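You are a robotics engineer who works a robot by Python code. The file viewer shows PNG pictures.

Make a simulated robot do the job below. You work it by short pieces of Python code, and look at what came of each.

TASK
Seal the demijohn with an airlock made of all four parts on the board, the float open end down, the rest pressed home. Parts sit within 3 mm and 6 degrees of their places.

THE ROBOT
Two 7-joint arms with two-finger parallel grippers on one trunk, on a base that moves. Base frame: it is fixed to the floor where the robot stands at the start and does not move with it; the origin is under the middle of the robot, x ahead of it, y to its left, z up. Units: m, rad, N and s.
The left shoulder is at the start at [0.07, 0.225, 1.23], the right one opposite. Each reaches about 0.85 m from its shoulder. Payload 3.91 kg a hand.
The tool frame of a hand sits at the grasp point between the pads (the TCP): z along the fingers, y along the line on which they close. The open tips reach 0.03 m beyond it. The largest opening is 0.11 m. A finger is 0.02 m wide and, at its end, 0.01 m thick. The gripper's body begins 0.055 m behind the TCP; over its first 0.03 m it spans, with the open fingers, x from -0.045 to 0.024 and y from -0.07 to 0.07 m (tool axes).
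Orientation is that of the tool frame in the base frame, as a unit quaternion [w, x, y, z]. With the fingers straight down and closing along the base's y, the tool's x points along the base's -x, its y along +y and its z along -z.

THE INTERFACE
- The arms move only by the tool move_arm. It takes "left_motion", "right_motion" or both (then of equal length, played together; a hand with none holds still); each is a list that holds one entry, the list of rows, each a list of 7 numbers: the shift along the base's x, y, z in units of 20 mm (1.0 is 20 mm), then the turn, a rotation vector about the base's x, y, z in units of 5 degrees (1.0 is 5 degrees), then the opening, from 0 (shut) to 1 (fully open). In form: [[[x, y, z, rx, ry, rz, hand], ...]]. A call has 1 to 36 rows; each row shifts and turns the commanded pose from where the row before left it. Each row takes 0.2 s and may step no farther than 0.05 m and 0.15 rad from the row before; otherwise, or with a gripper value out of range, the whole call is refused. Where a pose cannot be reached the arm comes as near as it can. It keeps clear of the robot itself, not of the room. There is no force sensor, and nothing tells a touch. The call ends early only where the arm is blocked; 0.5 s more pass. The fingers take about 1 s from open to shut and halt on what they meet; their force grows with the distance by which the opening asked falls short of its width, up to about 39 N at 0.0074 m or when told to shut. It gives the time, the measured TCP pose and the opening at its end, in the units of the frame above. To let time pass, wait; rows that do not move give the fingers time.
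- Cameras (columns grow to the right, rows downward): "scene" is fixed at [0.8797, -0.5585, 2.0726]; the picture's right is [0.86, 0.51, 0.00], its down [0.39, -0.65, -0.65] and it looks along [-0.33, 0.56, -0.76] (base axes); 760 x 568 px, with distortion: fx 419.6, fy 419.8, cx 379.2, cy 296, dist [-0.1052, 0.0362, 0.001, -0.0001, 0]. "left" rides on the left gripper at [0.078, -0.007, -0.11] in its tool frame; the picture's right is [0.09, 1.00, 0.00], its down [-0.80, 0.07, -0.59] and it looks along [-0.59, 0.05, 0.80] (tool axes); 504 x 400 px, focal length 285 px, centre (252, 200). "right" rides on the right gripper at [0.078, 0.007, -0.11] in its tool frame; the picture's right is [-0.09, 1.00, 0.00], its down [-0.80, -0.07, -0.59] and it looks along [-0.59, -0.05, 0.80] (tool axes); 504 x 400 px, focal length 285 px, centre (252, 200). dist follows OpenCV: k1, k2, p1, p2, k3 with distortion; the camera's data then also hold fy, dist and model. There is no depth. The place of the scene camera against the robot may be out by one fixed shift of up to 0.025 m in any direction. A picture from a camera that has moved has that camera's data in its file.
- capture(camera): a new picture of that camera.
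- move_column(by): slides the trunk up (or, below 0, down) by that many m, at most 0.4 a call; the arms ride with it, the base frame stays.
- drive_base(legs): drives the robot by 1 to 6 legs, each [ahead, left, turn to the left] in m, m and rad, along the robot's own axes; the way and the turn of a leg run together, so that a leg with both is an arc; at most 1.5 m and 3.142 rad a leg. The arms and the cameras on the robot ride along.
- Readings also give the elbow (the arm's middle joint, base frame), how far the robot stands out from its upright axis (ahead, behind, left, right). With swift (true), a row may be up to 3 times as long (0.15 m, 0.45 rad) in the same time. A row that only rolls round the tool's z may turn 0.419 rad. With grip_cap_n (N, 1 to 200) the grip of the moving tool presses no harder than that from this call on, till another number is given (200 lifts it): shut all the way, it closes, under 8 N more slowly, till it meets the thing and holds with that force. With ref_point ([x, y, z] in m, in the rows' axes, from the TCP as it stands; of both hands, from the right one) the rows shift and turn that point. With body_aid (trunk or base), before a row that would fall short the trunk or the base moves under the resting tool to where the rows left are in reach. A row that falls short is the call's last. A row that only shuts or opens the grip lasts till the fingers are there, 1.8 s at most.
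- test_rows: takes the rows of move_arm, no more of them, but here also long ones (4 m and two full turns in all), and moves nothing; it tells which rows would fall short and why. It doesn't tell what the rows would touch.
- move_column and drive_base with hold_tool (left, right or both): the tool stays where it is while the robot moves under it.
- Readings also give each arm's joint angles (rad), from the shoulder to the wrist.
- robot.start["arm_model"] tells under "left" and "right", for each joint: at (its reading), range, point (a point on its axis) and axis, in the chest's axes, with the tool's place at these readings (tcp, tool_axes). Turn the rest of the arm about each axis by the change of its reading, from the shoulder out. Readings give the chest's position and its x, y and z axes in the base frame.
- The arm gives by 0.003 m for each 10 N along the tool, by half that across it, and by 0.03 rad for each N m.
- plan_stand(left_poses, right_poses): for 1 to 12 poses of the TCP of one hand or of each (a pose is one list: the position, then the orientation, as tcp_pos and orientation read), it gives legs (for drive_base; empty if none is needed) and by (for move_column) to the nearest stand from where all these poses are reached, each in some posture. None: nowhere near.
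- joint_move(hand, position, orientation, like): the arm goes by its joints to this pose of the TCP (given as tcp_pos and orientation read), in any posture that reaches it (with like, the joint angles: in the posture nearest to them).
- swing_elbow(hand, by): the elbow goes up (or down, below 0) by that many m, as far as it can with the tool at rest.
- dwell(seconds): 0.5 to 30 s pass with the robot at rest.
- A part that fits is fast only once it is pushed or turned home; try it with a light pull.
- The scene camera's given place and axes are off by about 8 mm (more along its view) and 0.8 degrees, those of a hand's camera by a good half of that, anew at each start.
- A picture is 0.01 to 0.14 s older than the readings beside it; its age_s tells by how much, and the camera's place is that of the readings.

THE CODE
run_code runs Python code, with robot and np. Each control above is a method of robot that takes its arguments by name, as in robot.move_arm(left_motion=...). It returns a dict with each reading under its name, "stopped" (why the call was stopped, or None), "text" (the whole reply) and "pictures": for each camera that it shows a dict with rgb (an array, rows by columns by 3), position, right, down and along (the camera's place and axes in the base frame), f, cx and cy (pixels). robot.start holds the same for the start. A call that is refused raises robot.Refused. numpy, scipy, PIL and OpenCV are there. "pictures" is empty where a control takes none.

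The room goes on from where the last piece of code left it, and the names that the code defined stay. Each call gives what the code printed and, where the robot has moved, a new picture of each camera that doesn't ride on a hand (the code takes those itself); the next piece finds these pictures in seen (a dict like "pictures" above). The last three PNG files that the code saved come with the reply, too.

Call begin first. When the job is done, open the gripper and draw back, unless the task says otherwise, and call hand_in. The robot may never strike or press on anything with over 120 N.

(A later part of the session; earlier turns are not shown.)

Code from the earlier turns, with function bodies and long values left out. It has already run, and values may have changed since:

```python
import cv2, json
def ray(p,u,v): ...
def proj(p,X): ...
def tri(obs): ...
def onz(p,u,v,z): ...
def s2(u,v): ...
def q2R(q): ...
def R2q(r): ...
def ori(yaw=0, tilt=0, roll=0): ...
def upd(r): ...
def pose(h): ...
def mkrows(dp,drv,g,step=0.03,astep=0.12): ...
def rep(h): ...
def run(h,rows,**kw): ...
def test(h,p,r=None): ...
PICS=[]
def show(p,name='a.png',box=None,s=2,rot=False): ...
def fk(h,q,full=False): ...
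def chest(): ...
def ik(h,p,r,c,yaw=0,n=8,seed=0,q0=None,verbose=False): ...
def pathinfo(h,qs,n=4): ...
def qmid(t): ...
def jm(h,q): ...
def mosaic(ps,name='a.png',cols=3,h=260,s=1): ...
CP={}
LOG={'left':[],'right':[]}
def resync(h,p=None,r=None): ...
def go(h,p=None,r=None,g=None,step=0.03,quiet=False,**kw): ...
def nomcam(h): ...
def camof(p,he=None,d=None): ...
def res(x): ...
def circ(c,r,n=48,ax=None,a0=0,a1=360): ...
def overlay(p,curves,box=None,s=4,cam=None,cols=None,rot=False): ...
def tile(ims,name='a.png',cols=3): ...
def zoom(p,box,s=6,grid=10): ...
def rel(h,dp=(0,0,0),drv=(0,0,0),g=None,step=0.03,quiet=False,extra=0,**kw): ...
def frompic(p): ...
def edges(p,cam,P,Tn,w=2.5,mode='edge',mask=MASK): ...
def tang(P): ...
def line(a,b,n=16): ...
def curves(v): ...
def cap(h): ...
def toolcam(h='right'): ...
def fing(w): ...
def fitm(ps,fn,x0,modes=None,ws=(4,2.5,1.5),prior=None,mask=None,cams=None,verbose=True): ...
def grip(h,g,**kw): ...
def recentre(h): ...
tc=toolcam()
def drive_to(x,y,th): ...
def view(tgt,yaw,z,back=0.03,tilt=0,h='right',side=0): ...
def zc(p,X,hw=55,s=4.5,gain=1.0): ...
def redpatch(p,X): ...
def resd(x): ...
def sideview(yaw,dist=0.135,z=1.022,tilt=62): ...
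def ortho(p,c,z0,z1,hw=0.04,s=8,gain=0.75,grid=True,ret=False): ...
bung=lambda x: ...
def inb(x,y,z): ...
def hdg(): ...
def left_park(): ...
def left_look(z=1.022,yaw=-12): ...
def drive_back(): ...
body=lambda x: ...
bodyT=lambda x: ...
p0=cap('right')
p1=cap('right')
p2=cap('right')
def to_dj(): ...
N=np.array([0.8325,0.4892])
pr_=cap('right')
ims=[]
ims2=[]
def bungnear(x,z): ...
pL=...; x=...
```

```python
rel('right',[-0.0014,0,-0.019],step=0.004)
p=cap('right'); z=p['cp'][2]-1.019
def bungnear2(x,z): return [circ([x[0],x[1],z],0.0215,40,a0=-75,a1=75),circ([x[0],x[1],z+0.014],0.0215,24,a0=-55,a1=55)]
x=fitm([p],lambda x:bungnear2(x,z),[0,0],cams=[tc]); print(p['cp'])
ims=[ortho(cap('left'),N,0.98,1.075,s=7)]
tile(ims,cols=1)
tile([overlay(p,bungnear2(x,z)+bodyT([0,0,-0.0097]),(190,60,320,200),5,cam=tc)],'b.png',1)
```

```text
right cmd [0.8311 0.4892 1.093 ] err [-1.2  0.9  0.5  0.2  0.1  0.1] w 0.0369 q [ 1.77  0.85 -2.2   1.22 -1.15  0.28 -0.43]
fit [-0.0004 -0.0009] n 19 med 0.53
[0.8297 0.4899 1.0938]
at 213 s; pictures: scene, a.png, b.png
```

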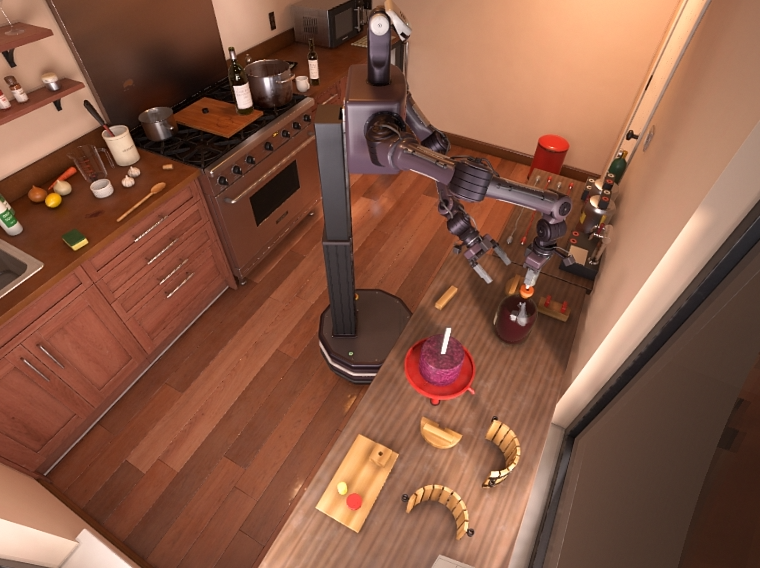

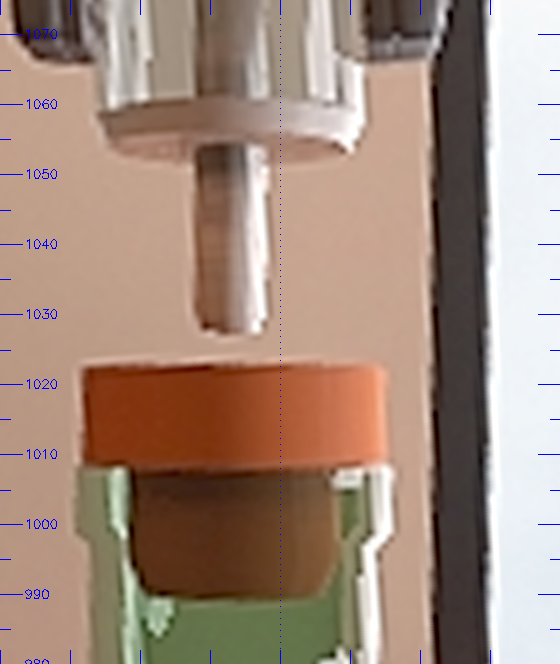

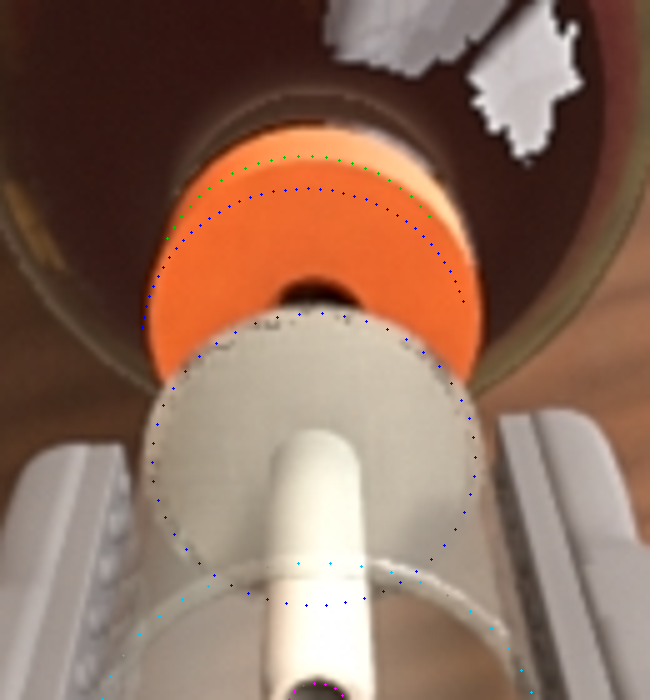

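```python
def intool(p,X): return p['cr'].inv().apply(np.array(X)-p['cp'])
def measb():
    p=cap('right'); g=intool(p,[*N,1.019]); x=fitm([p],lambda x:bungnear2(x,g[2]),g[:2],cams=[tc],ws=(3,2,1.5)); print('guess',g); return p,x,g[2]
p,x,z=measb(); ims=[overlay(p,bungnear2(x,z),(190,60,320,200),4,cam=tc)]
for i in range(3):
    e=x-np.array([0.0004,0])
    if np.linalg.norm(e)<0.0006: break
    d=p['cr'].apply([*e,0]); d[2]=0
    rel('right',d*0.8); p,x,z=measb(); ims.append(overlay(p,bungnear2(x,z),(190,60,320,200),4,cam=tc))
tile(ims,'b.png',3)
tile([ortho(cap('left'),N,0.98,1.075,s=7)],cols=1)
```

```text
fit [0.0029 0.0004] n 49 med 0.15
guess [0.0031 0.0003 0.0748]
right cmd [0.833  0.4884 1.093 ] err [ 0.1  0.9 -0.1  0.2  0.1  0.1] w 0.0369 q [ 1.77  0.84 -2.2   1.2  -1.15  0.29 -0.44]
fit [0.0002 0.0001] n 49 med 0.18
guess [0.0002 0.0005 0.0749]
at 213 s; pictures: scene, b.png, a.png
```

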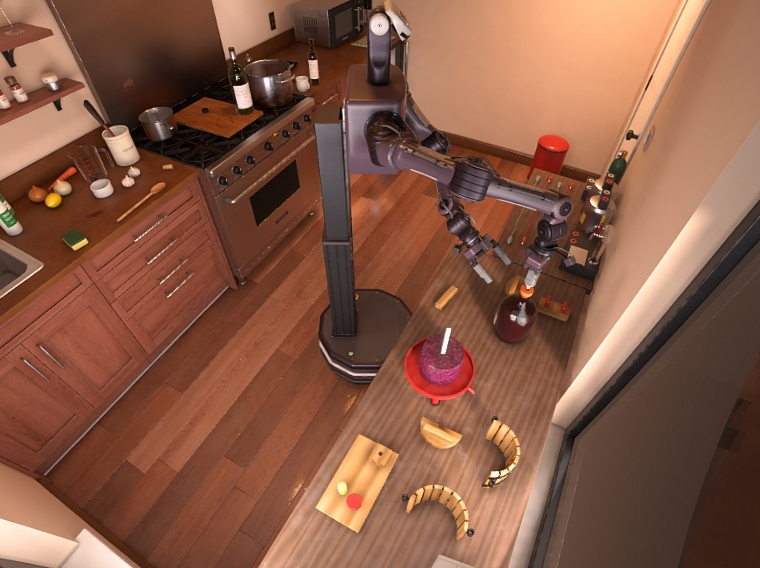

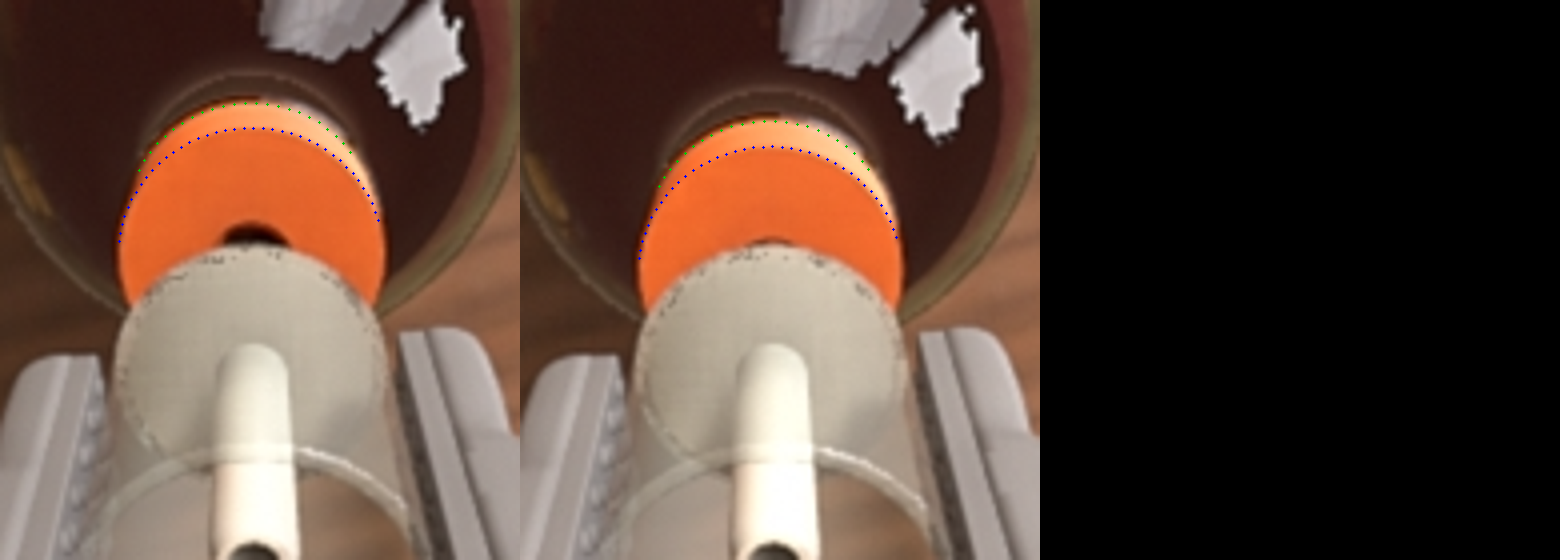

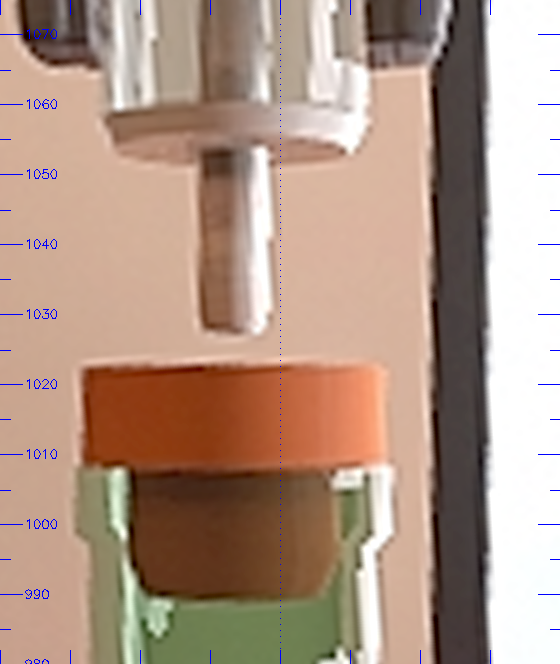

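```python
ims=[];ims2=[]
for z in (1.087,1.081,1.073,1.065):
    rel('right',[0,0,z-CP['right'][2]],step=0.002)
    ims.append(ortho(cap('left'),N,0.98,1.075,s=5.5)); p,x,zz=measb(); ims2.append(overlay(p,bungnear2(x,zz)+bodyT([0,0,-0.0097]),(190,80,320,260),3,cam=tc))
    if LOG['right'][-1][2]>3: print('resistance'); break
tile(ims,cols=4); tile(ims2,'b.png',4)
```

```text
right cmd [0.833  0.4884 1.087 ] err [-0.2  0.1  0.5  0.2  0.1  0.1] w 0.0369 q [ 1.75  0.84 -2.2   1.2  -1.14  0.29 -0.43]
fit [0.0002 0.0003] n 50 med 0.16
guess [ 0.0001 -0.0003  0.069 ]
right cmd [0.833  0.4884 1.081 ] err [-0.9  0.7  0.7  0.2  0.1  0.1] w 0.0369 q [ 1.74  0.84 -2.2   1.19 -1.13  0.28 -0.43]
fit [ 0.0008 -0.    ] n 51 med 0.16
guess [0.     0.0005 0.0629]
right cmd [0.833  0.4884 1.073 ] err [-0.8  1.3 -0.9  0.2  0.1  0.1] w 0.0369 q [ 1.72  0.83 -2.2   1.18 -1.11  0.28 -0.43]
fit [ 0.0008 -0.    ] n 52 med 0.22
guess [0.0002 0.0002 0.0537]
right cmd [0.833  0.4884 1.065 ] err [-0.3  1.6  1.   0.1 -0.  -0.2] w 0.0369 q [ 1.7   0.82 -2.2   1.17 -1.1   0.28 -0.43]
fit [0.0005 0.0002] n 53 med 0.19
guess [0.0001 0.0007 0.0469]
at 218 s; pictures: scene, a.png, b.png
```

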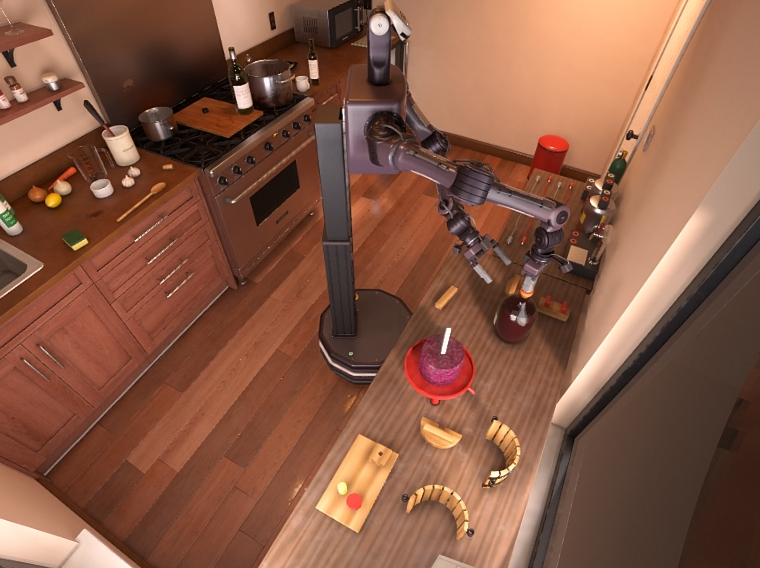

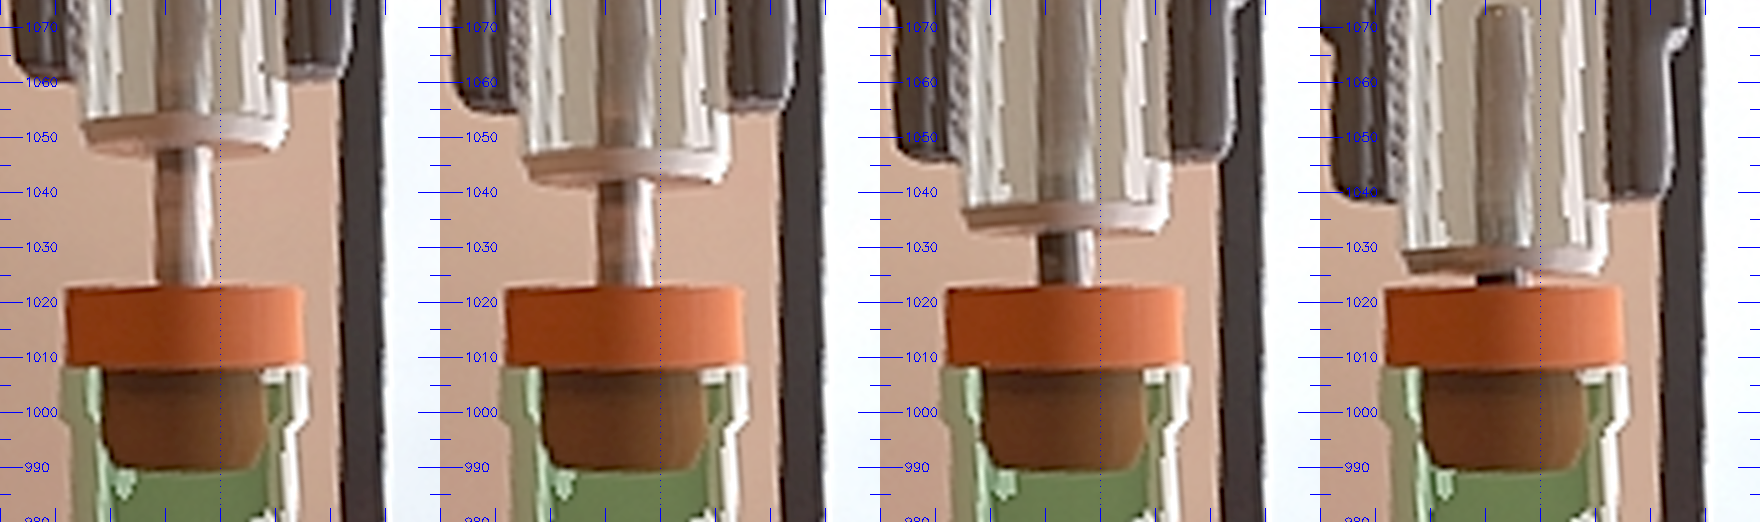

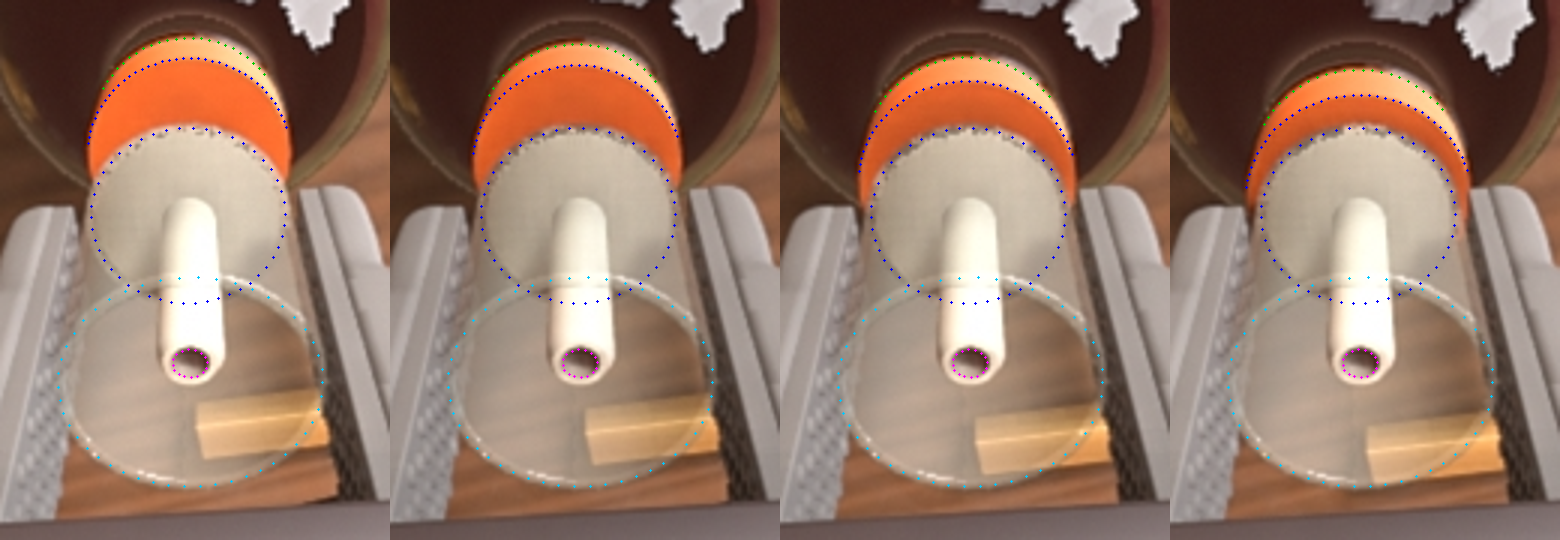

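```python
ims=[];ims2=[]
for z in (1.061,1.057,1.053,1.064):
    rel('right',[0,0,z-CP['right'][2]],step=0.001,extra=2)
    ims.append(ortho(cap('left'),N,0.98,1.085,s=5.5)); p,x,zz=measb(); ims2.append(overlay(p,bungnear2(x,zz)+bodyT([0,0,-0.0097]),(190,80,320,260),3,cam=tc))
tile(ims,cols=4); tile(ims2,'b.png',4)
```

```text
right cmd [0.833  0.4884 1.061 ] err [ 0.1  1.   1.4  0.2 -0.1 -0.1] w 0.0369 q [ 1.69  0.82 -2.2   1.16 -1.09  0.28 -0.43]
fit [0.0005 0.0001] n 54 med 0.2
guess [-0.0004  0.0005  0.0436]
right cmd [0.833  0.4884 1.057 ] err [ 0.1  1.2  5.4  0.  -0.  -0.1] w 0.0369 q [ 1.69  0.81 -2.2   1.15 -1.09  0.29 -0.44]
fit [0.0005 0.0001] n 55 med 0.21
guess [-0.0004  0.0006  0.0436]
right cmd [0.833  0.4884 1.053 ] err [ 0.1  1.2  9.4  0.1 -0.  -0.2] w 0.0369 q [ 1.68  0.81 -2.2   1.14 -1.09  0.29 -0.44]
fit [0.0005 0.0001] n 53 med 0.16
guess [-0.0004  0.0006  0.0436]
right cmd [0.833  0.4884 1.064 ] err [-1.   0.5  0.6  0.2 -0.  -0.1] w 0.0369 q [ 1.7   0.83 -2.2   1.17 -1.1   0.28 -0.44]
fit [-0.0002 -0.0001] n 53 med 0.21
guess [ 0.0002 -0.0005  0.0458]
at 226 s; pictures: scene, a.png, b.png
```

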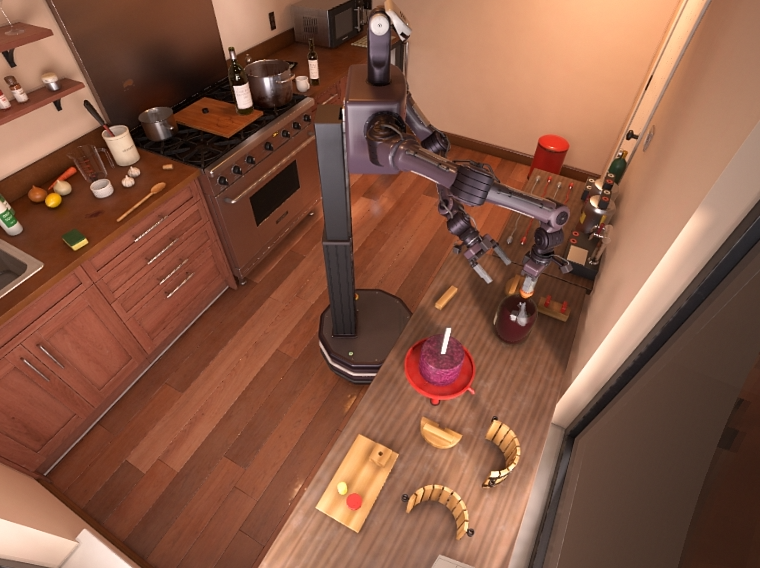

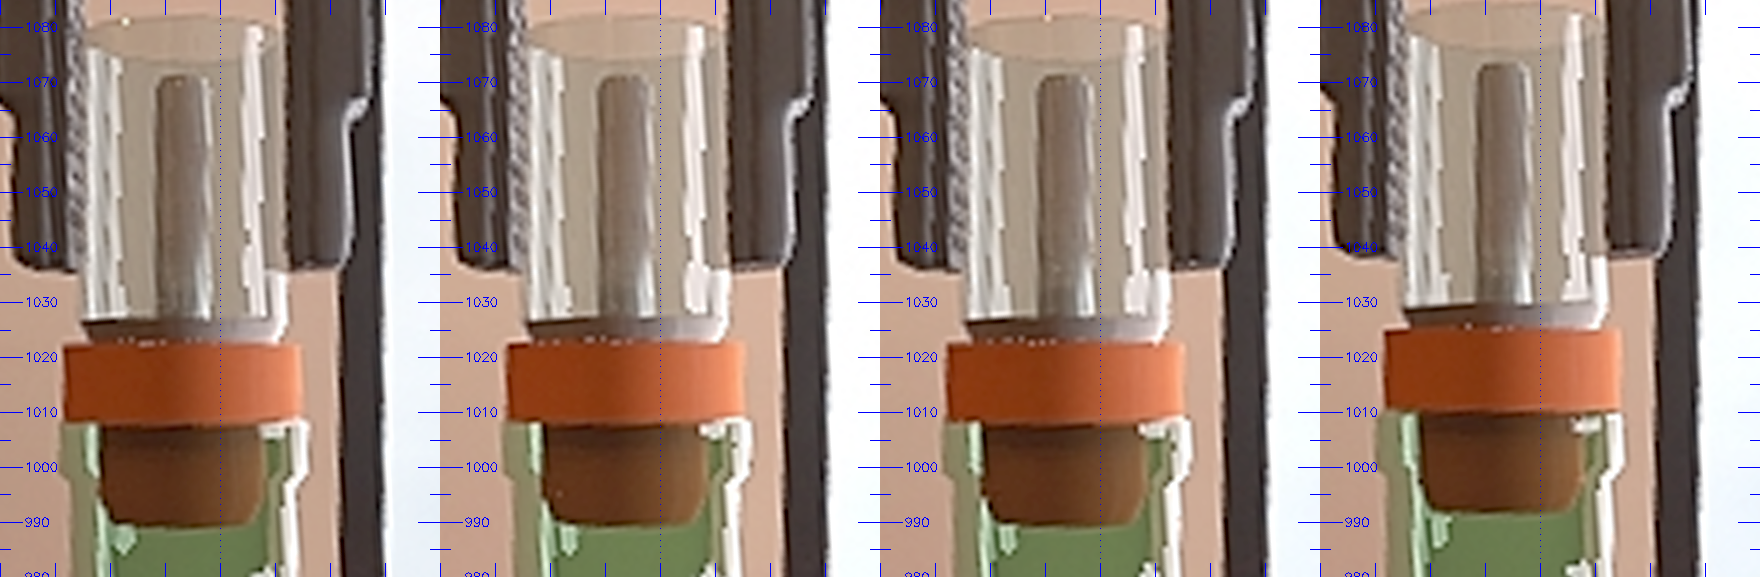

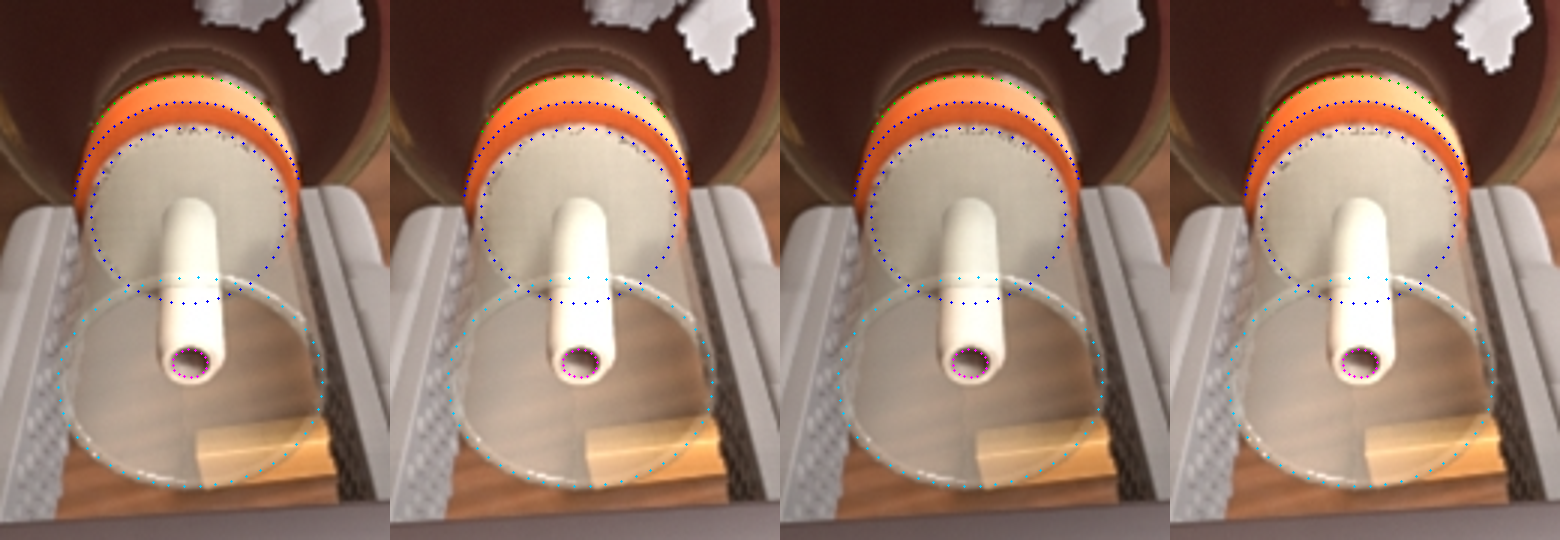

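```python
Ls=[p for p in PICS if p.get('h')=='left'][-4:]
for p in Ls: print(p['cp'],p['tcp'],p['position'],p['along'])
a=Ls[2]['rgb'].astype(float);b=Ls[3]['rgb'].astype(float)
d=np.clip(128+3*(b-a),0,255).astype(np.uint8)
tile([cv2.resize(x[:270][::-1,::-1].astype(np.uint8),None,fx=2,fy=2) for x in (b,d)],cols=1)
```

```text
[0.7001 0.518  1.0336] [0.7001 0.5181 1.0334] [0.5678 0.539  1.0163] [ 0.9771 -0.155   0.1456]
[0.6994 0.5171 1.0344] [0.6991 0.5169 1.0334] [0.5675 0.5379 1.0179] [ 0.9776 -0.1524  0.1454]
[0.6991 0.5173 1.0346] [0.6988 0.5171 1.0336] [0.5672 0.5381 1.018 ] [ 0.9776 -0.1522  0.1457]
[0.7009 0.5184 1.0349] [0.7003 0.5181 1.0344] [0.5693 0.5394 1.0179] [ 0.9775 -0.1528  0.1452]
at 226 s; pictures: a.png
```

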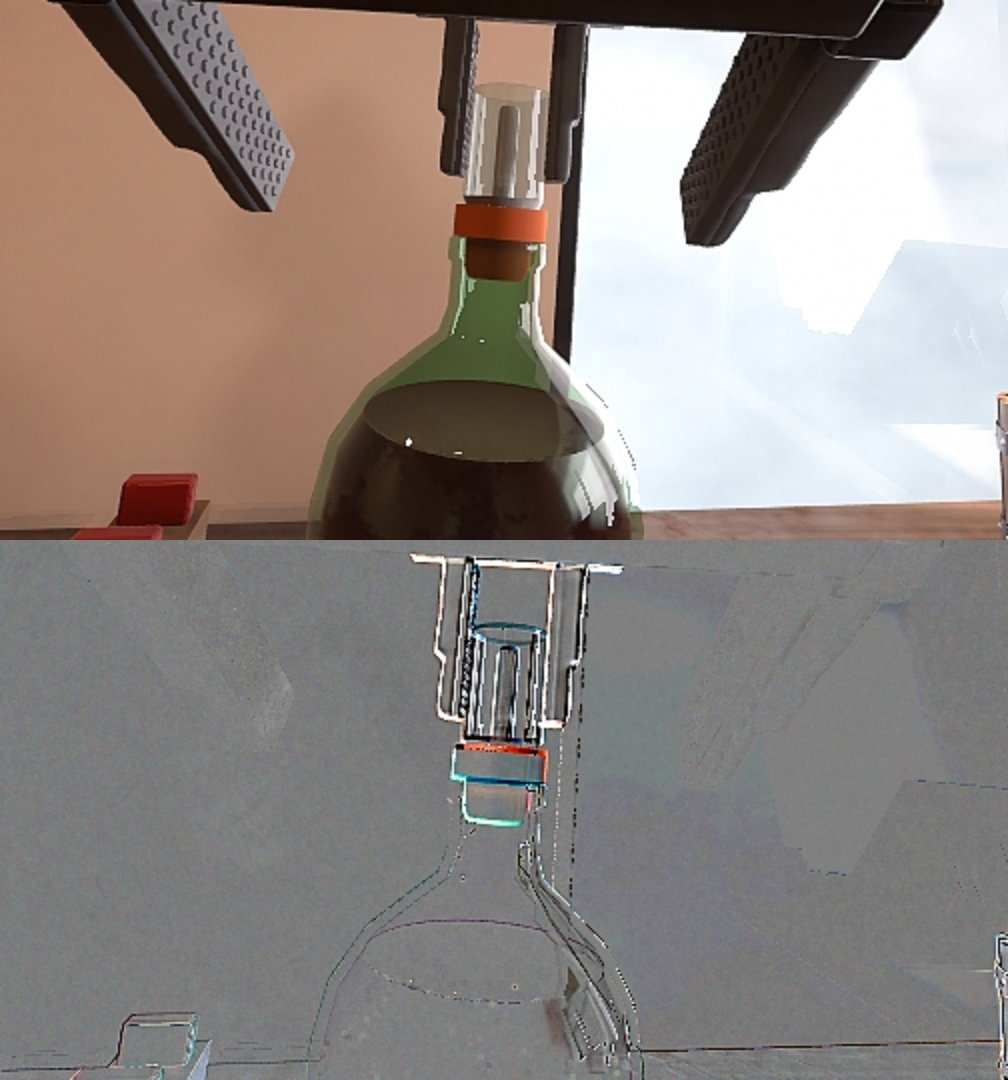

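```python
REF=Ls[3]
def lv(z0=0.98,z1=1.085,s=5.5,hw=0.035):
    p=cap('left'); q=dict(p); q['cp']=REF['cp']; q['cr']=REF['cr']; return ortho(q,N+np.array([0.0013,0.0062]),z0,z1,hw=hw,s=s)
ims=[lv()]
for z in (1.060,1.056,1.0615,1.0635):
    rel('right',[0,0,z-CP['right'][2]],step=0.001,extra=3); ims.append(lv())
tile(ims,cols=5)
```

```text
right cmd [0.833  0.4884 1.06  ] err [-0.3  1.8  1.2  0.1 -0.  -0.1] w 0.0369 q [ 1.69  0.82 -2.2   1.16 -1.09  0.28 -0.43]
right cmd [0.833  0.4884 1.056 ] err [-0.3  1.9  5.2  0.1 -0.  -0.2] w 0.0369 q [ 1.68  0.81 -2.2   1.15 -1.09  0.28 -0.44]
right cmd [0.833  0.4884 1.0615] err [-0.2  2.2 -0.3  0.  -0.  -0.2] w 0.0369 q [ 1.69  0.82 -2.19  1.16 -1.1   0.28 -0.43]
right cmd [0.833  0.4884 1.0635] err [-1.1  1.3 -0.1  0.2 -0.  -0.1] w 0.0369 q [ 1.69  0.82 -2.19  1.16 -1.1   0.28 -0.44]
at 232 s; pictures: scene, a.png
```

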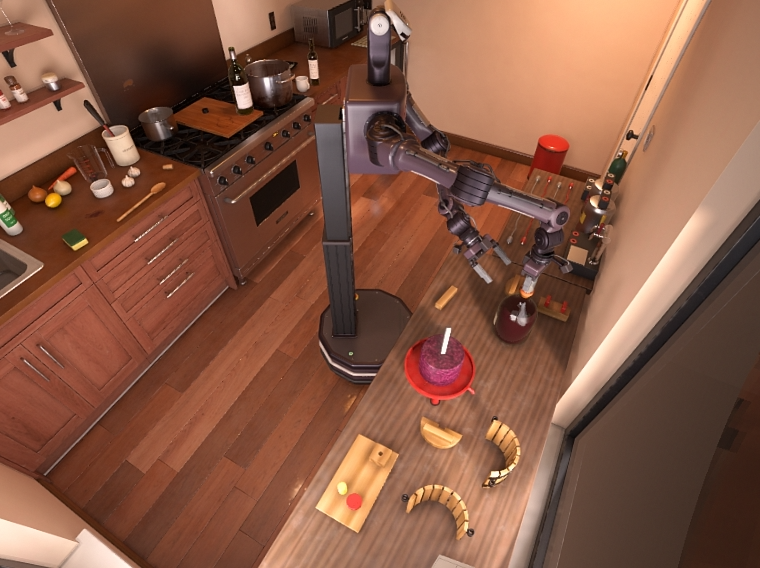

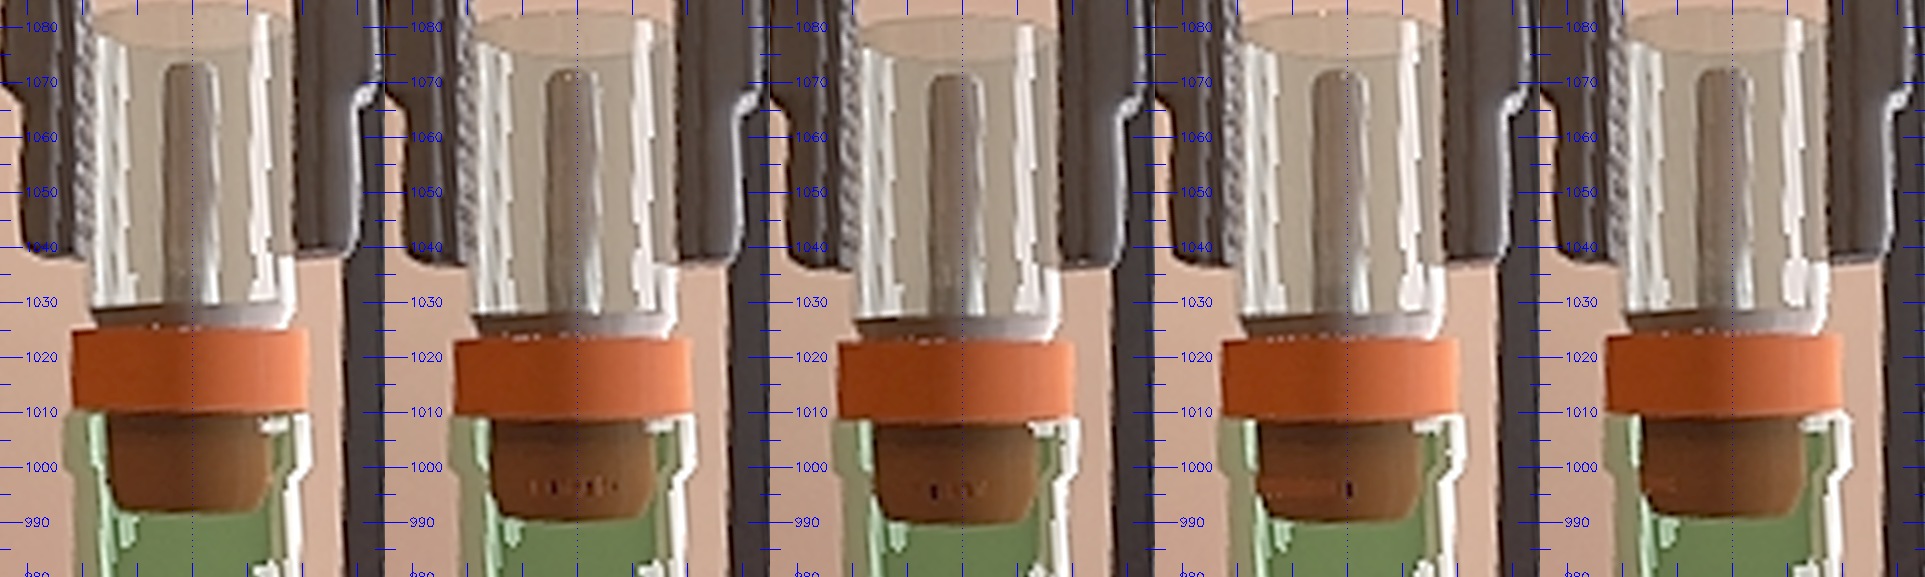

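```python
ims=[]
for z in (1.065,1.0665,1.068):
    rel('right',[0,0,z-CP['right'][2]],step=0.001,extra=3); ims.append(lv(0.975,1.05,8))
tile(ims,cols=3)
```

```text
right cmd [0.833  0.4884 1.065 ] err [-0.8  0.5 -1.   0.2 -0.  -0.1] w 0.0369 q [ 1.69  0.83 -2.19  1.17 -1.1   0.28 -0.44]
right cmd [0.833  0.4884 1.0665] err [ 0.1  1.   0.3  0.2 -0.  -0.1] w 0.0369 q [ 1.7   0.83 -2.19  1.17 -1.1   0.28 -0.44]
right cmd [0.833  0.4884 1.068 ] err [-0.   1.1 -0.3  0.2 -0.  -0.1] w 0.0369 q [ 1.7   0.83 -2.19  1.18 -1.11  0.27 -0.44]
at 235 s; pictures: scene, a.png
```

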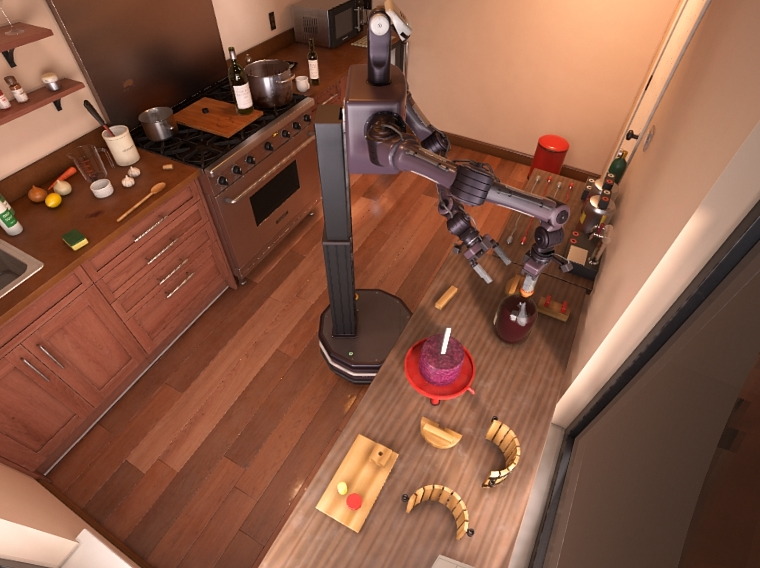

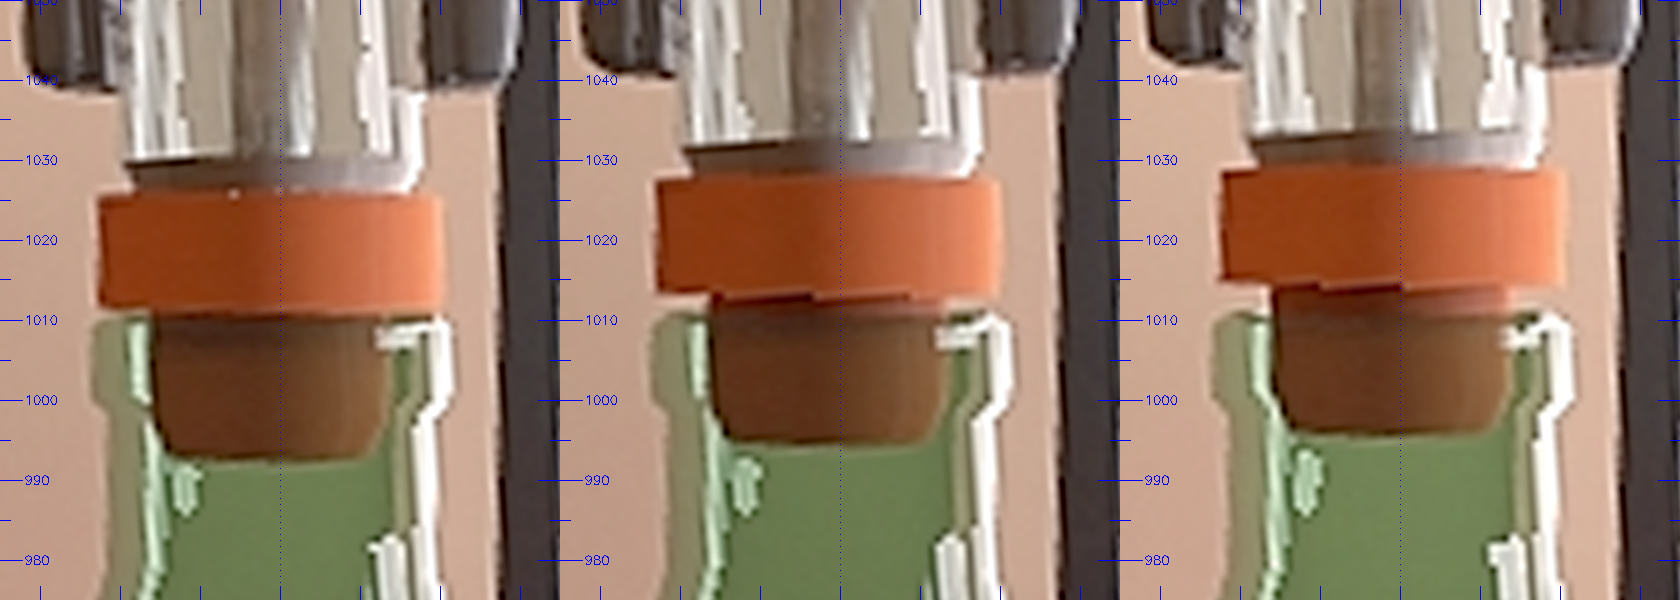

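```python
ims=[]
for z in (1.064,1.0625,1.058,1.0625,1.0645):
    rel('right',[0,0,z-CP['right'][2]],step=0.001,extra=3); ims.append(lv(0.975,1.05,7,0.027))
tile(ims,cols=5)
```

```text
right cmd [0.833  0.4884 1.064 ] err [-1.6 -0.2  2.2  0.2 -0.1 -0.1] w 0.0369 q [ 1.7   0.83 -2.19  1.18 -1.1   0.27 -0.44]
right cmd [0.833  0.4884 1.0625] err [-1.5 -0.1  1.2  0.1 -0.1 -0. ] w 0.0369 q [ 1.69  0.83 -2.19  1.17 -1.1   0.27 -0.43]
right cmd [0.833  0.4884 1.058 ] err [-0.4  0.5  4.3  0.1 -0.  -0. ] w 0.0369 q [ 1.68  0.82 -2.19  1.15 -1.1   0.28 -0.44]
right cmd [0.833  0.4884 1.0625] err [-0.   0.5 -0.2  0.1  0.1 -0. ] w 0.0369 q [ 1.68  0.82 -2.19  1.16 -1.1   0.28 -0.44]
right cmd [0.833  0.4884 1.0645] err [ 0.5  1.1 -0.9  0.2  0.1 -0. ] w 0.0369 q [ 1.69  0.82 -2.19  1.16 -1.1   0.28 -0.44]
at 243 s; pictures: scene, a.png
```

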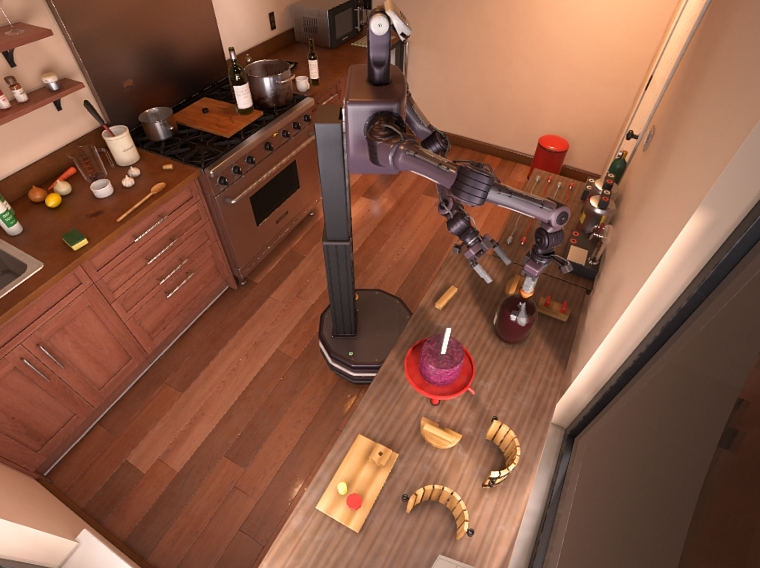

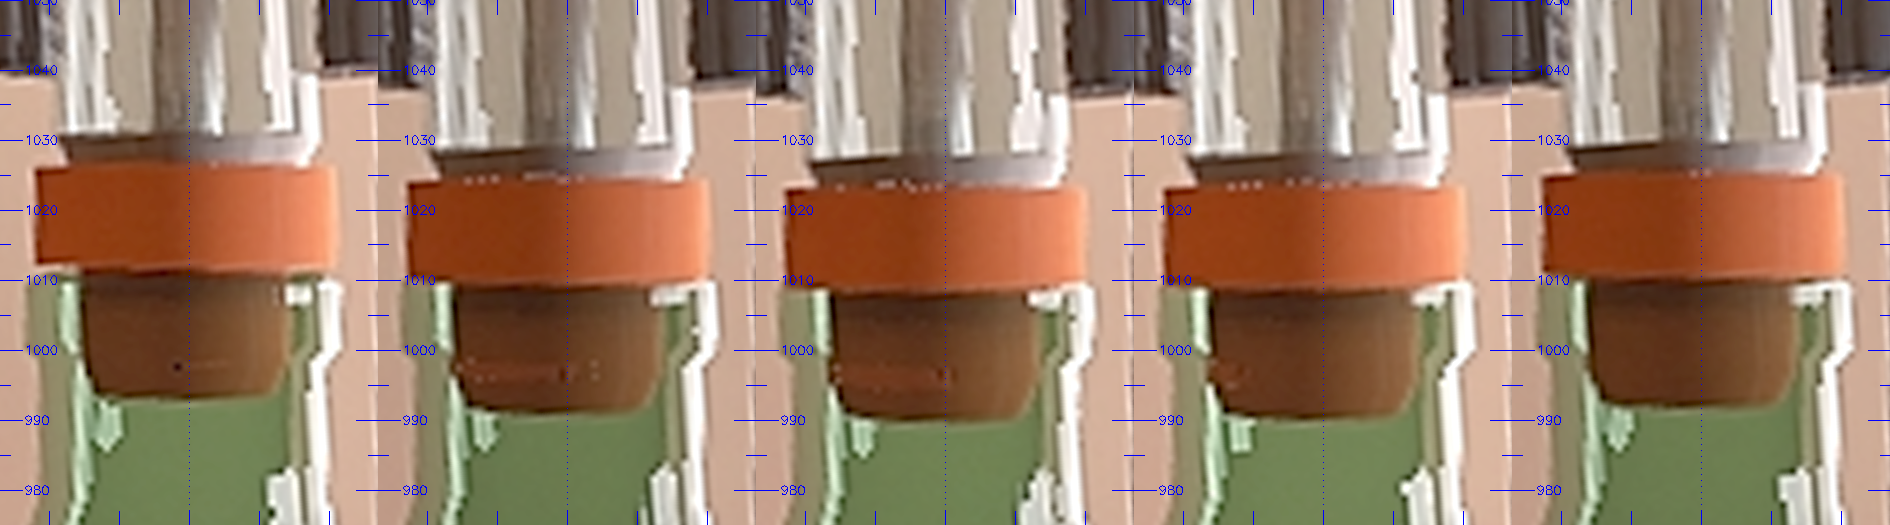

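```python
ims=[]
rel('right',[0.0006,0,0],extra=1)
for z in (1.053,1.061,1.063,1.064,1.065):
    rel('right',[0,0,z-CP['right'][2]],step=0.001,extra=3); ims.append(lv(0.975,1.05,7,0.027))
tile(ims,cols=5)
```

```text
right cmd [0.8336 0.4884 1.0645] err [-0.   1.1 -0.7  0.1  0.2  0.1] w 0.0369 q [ 1.69  0.82 -2.19  1.16 -1.1   0.28 -0.44]
right cmd [0.8336 0.4884 1.053 ] err [-0.7  1.   8.6  0.1 -0.1 -0.2] w 0.0369 q [ 1.67  0.81 -2.18  1.13 -1.1   0.28 -0.44]
right cmd [0.8336 0.4884 1.061 ] err [-0.6  0.6  0.7  0.4  0.1 -0.1] w 0.0369 q [ 1.68  0.82 -2.18  1.15 -1.1   0.28 -0.44]
right cmd [0.8336 0.4884 1.063 ] err [-0.7  0.7 -0.8  0.2 -0.  -0.1] w 0.0369 q [ 1.68  0.83 -2.18  1.16 -1.1   0.27 -0.44]
right cmd [0.8336 0.4884 1.064 ] err [-0.4 -0.5 -0.4  0.3  0.2 -0.1] w 0.0369 q [ 1.68  0.82 -2.18  1.15 -1.1   0.28 -0.44]
right cmd [0.8336 0.4884 1.065 ] err [-0.1 -0.5  0.3  0.3  0.2 -0.1] w 0.0369 q [ 1.69  0.82 -2.18  1.15 -1.11  0.28 -0.44]
at 252 s; pictures: scene, a.png
```

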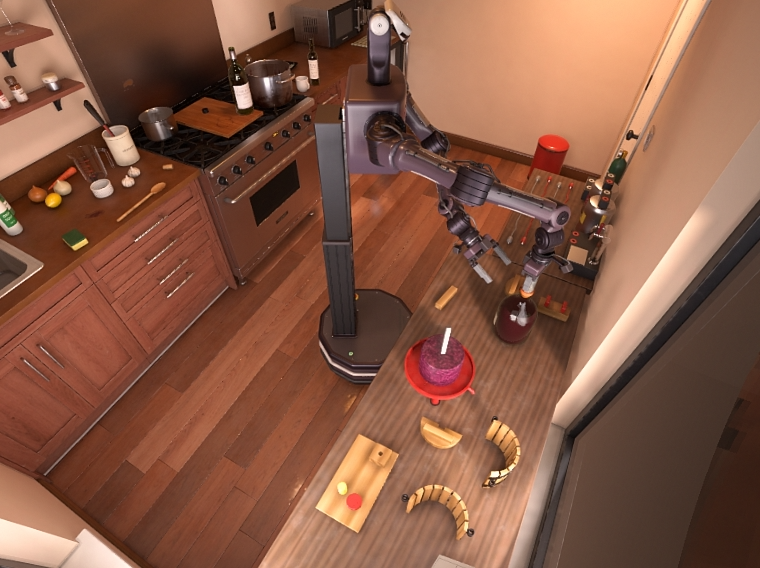

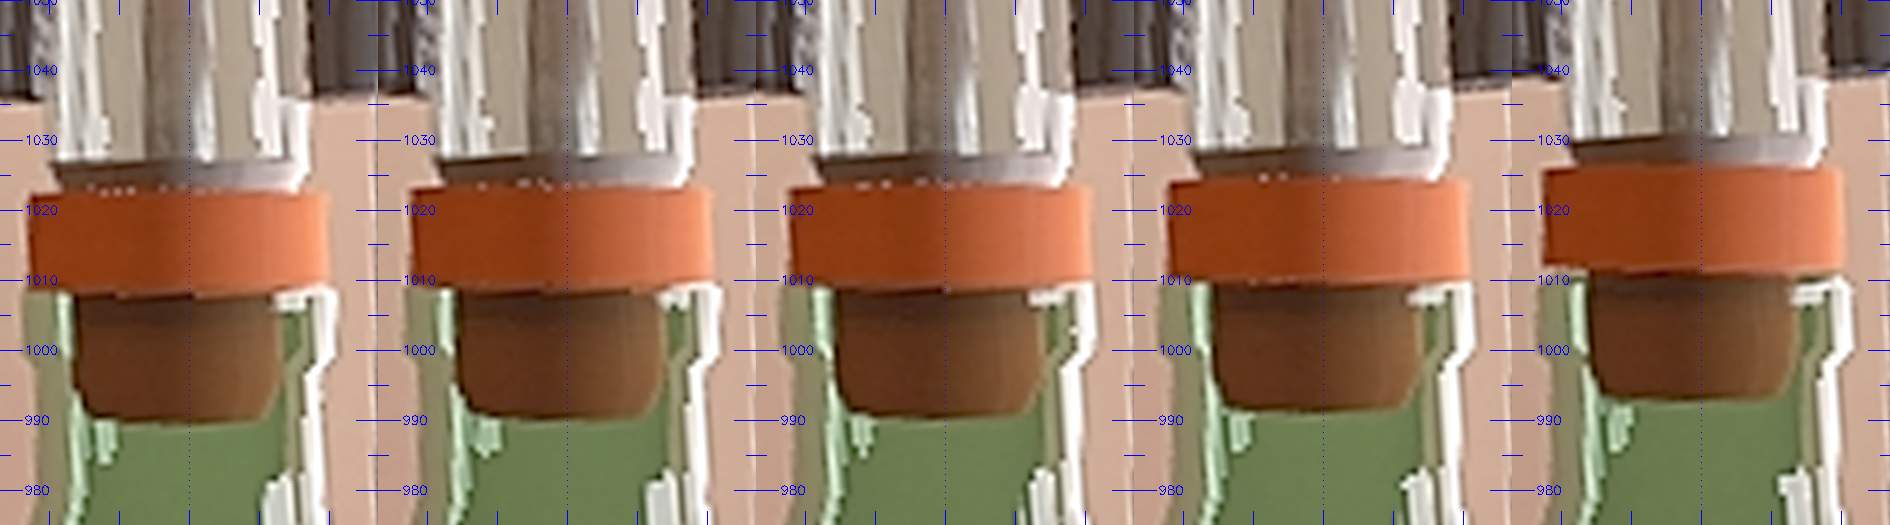

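```python
ims=[]
rel('right',[0,0,1.090-CP['right'][2]],step=0.003,extra=2); ims.append(lv(0.975,1.06,7,0.027))
p=cap('right'); print(p['cp'])
for z in (1.075,1.066):
    rel('right',[0,0,z-CP['right'][2]],step=0.002,extra=1); ims.append(lv(0.975,1.06,7,0.027))
tile(ims,cols=5); show(p,'b.png',(170,40,340,270),4)
```

```text
right cmd [0.8336 0.4884 1.09  ] err [ 0.1  0.4  0.1  0.2 -0.  -0.1] w 0.0369 q [ 1.74  0.84 -2.17  1.19 -1.16  0.28 -0.45]
[0.8334 0.489  1.0907]
right cmd [0.8336 0.4884 1.075 ] err [-1.5  1.5  0.5  0.2 -0.  -0.1] w 0.0369 q [ 1.7   0.84 -2.17  1.18 -1.13  0.27 -0.45]
right cmd [0.8336 0.4884 1.066 ] err [-0.8 -0.4  0.1  0.2  0.1 -0.1] w 0.0369 q [ 1.68  0.83 -2.17  1.16 -1.12  0.27 -0.45]
at 258 s; pictures: scene, a.png, b.png
```

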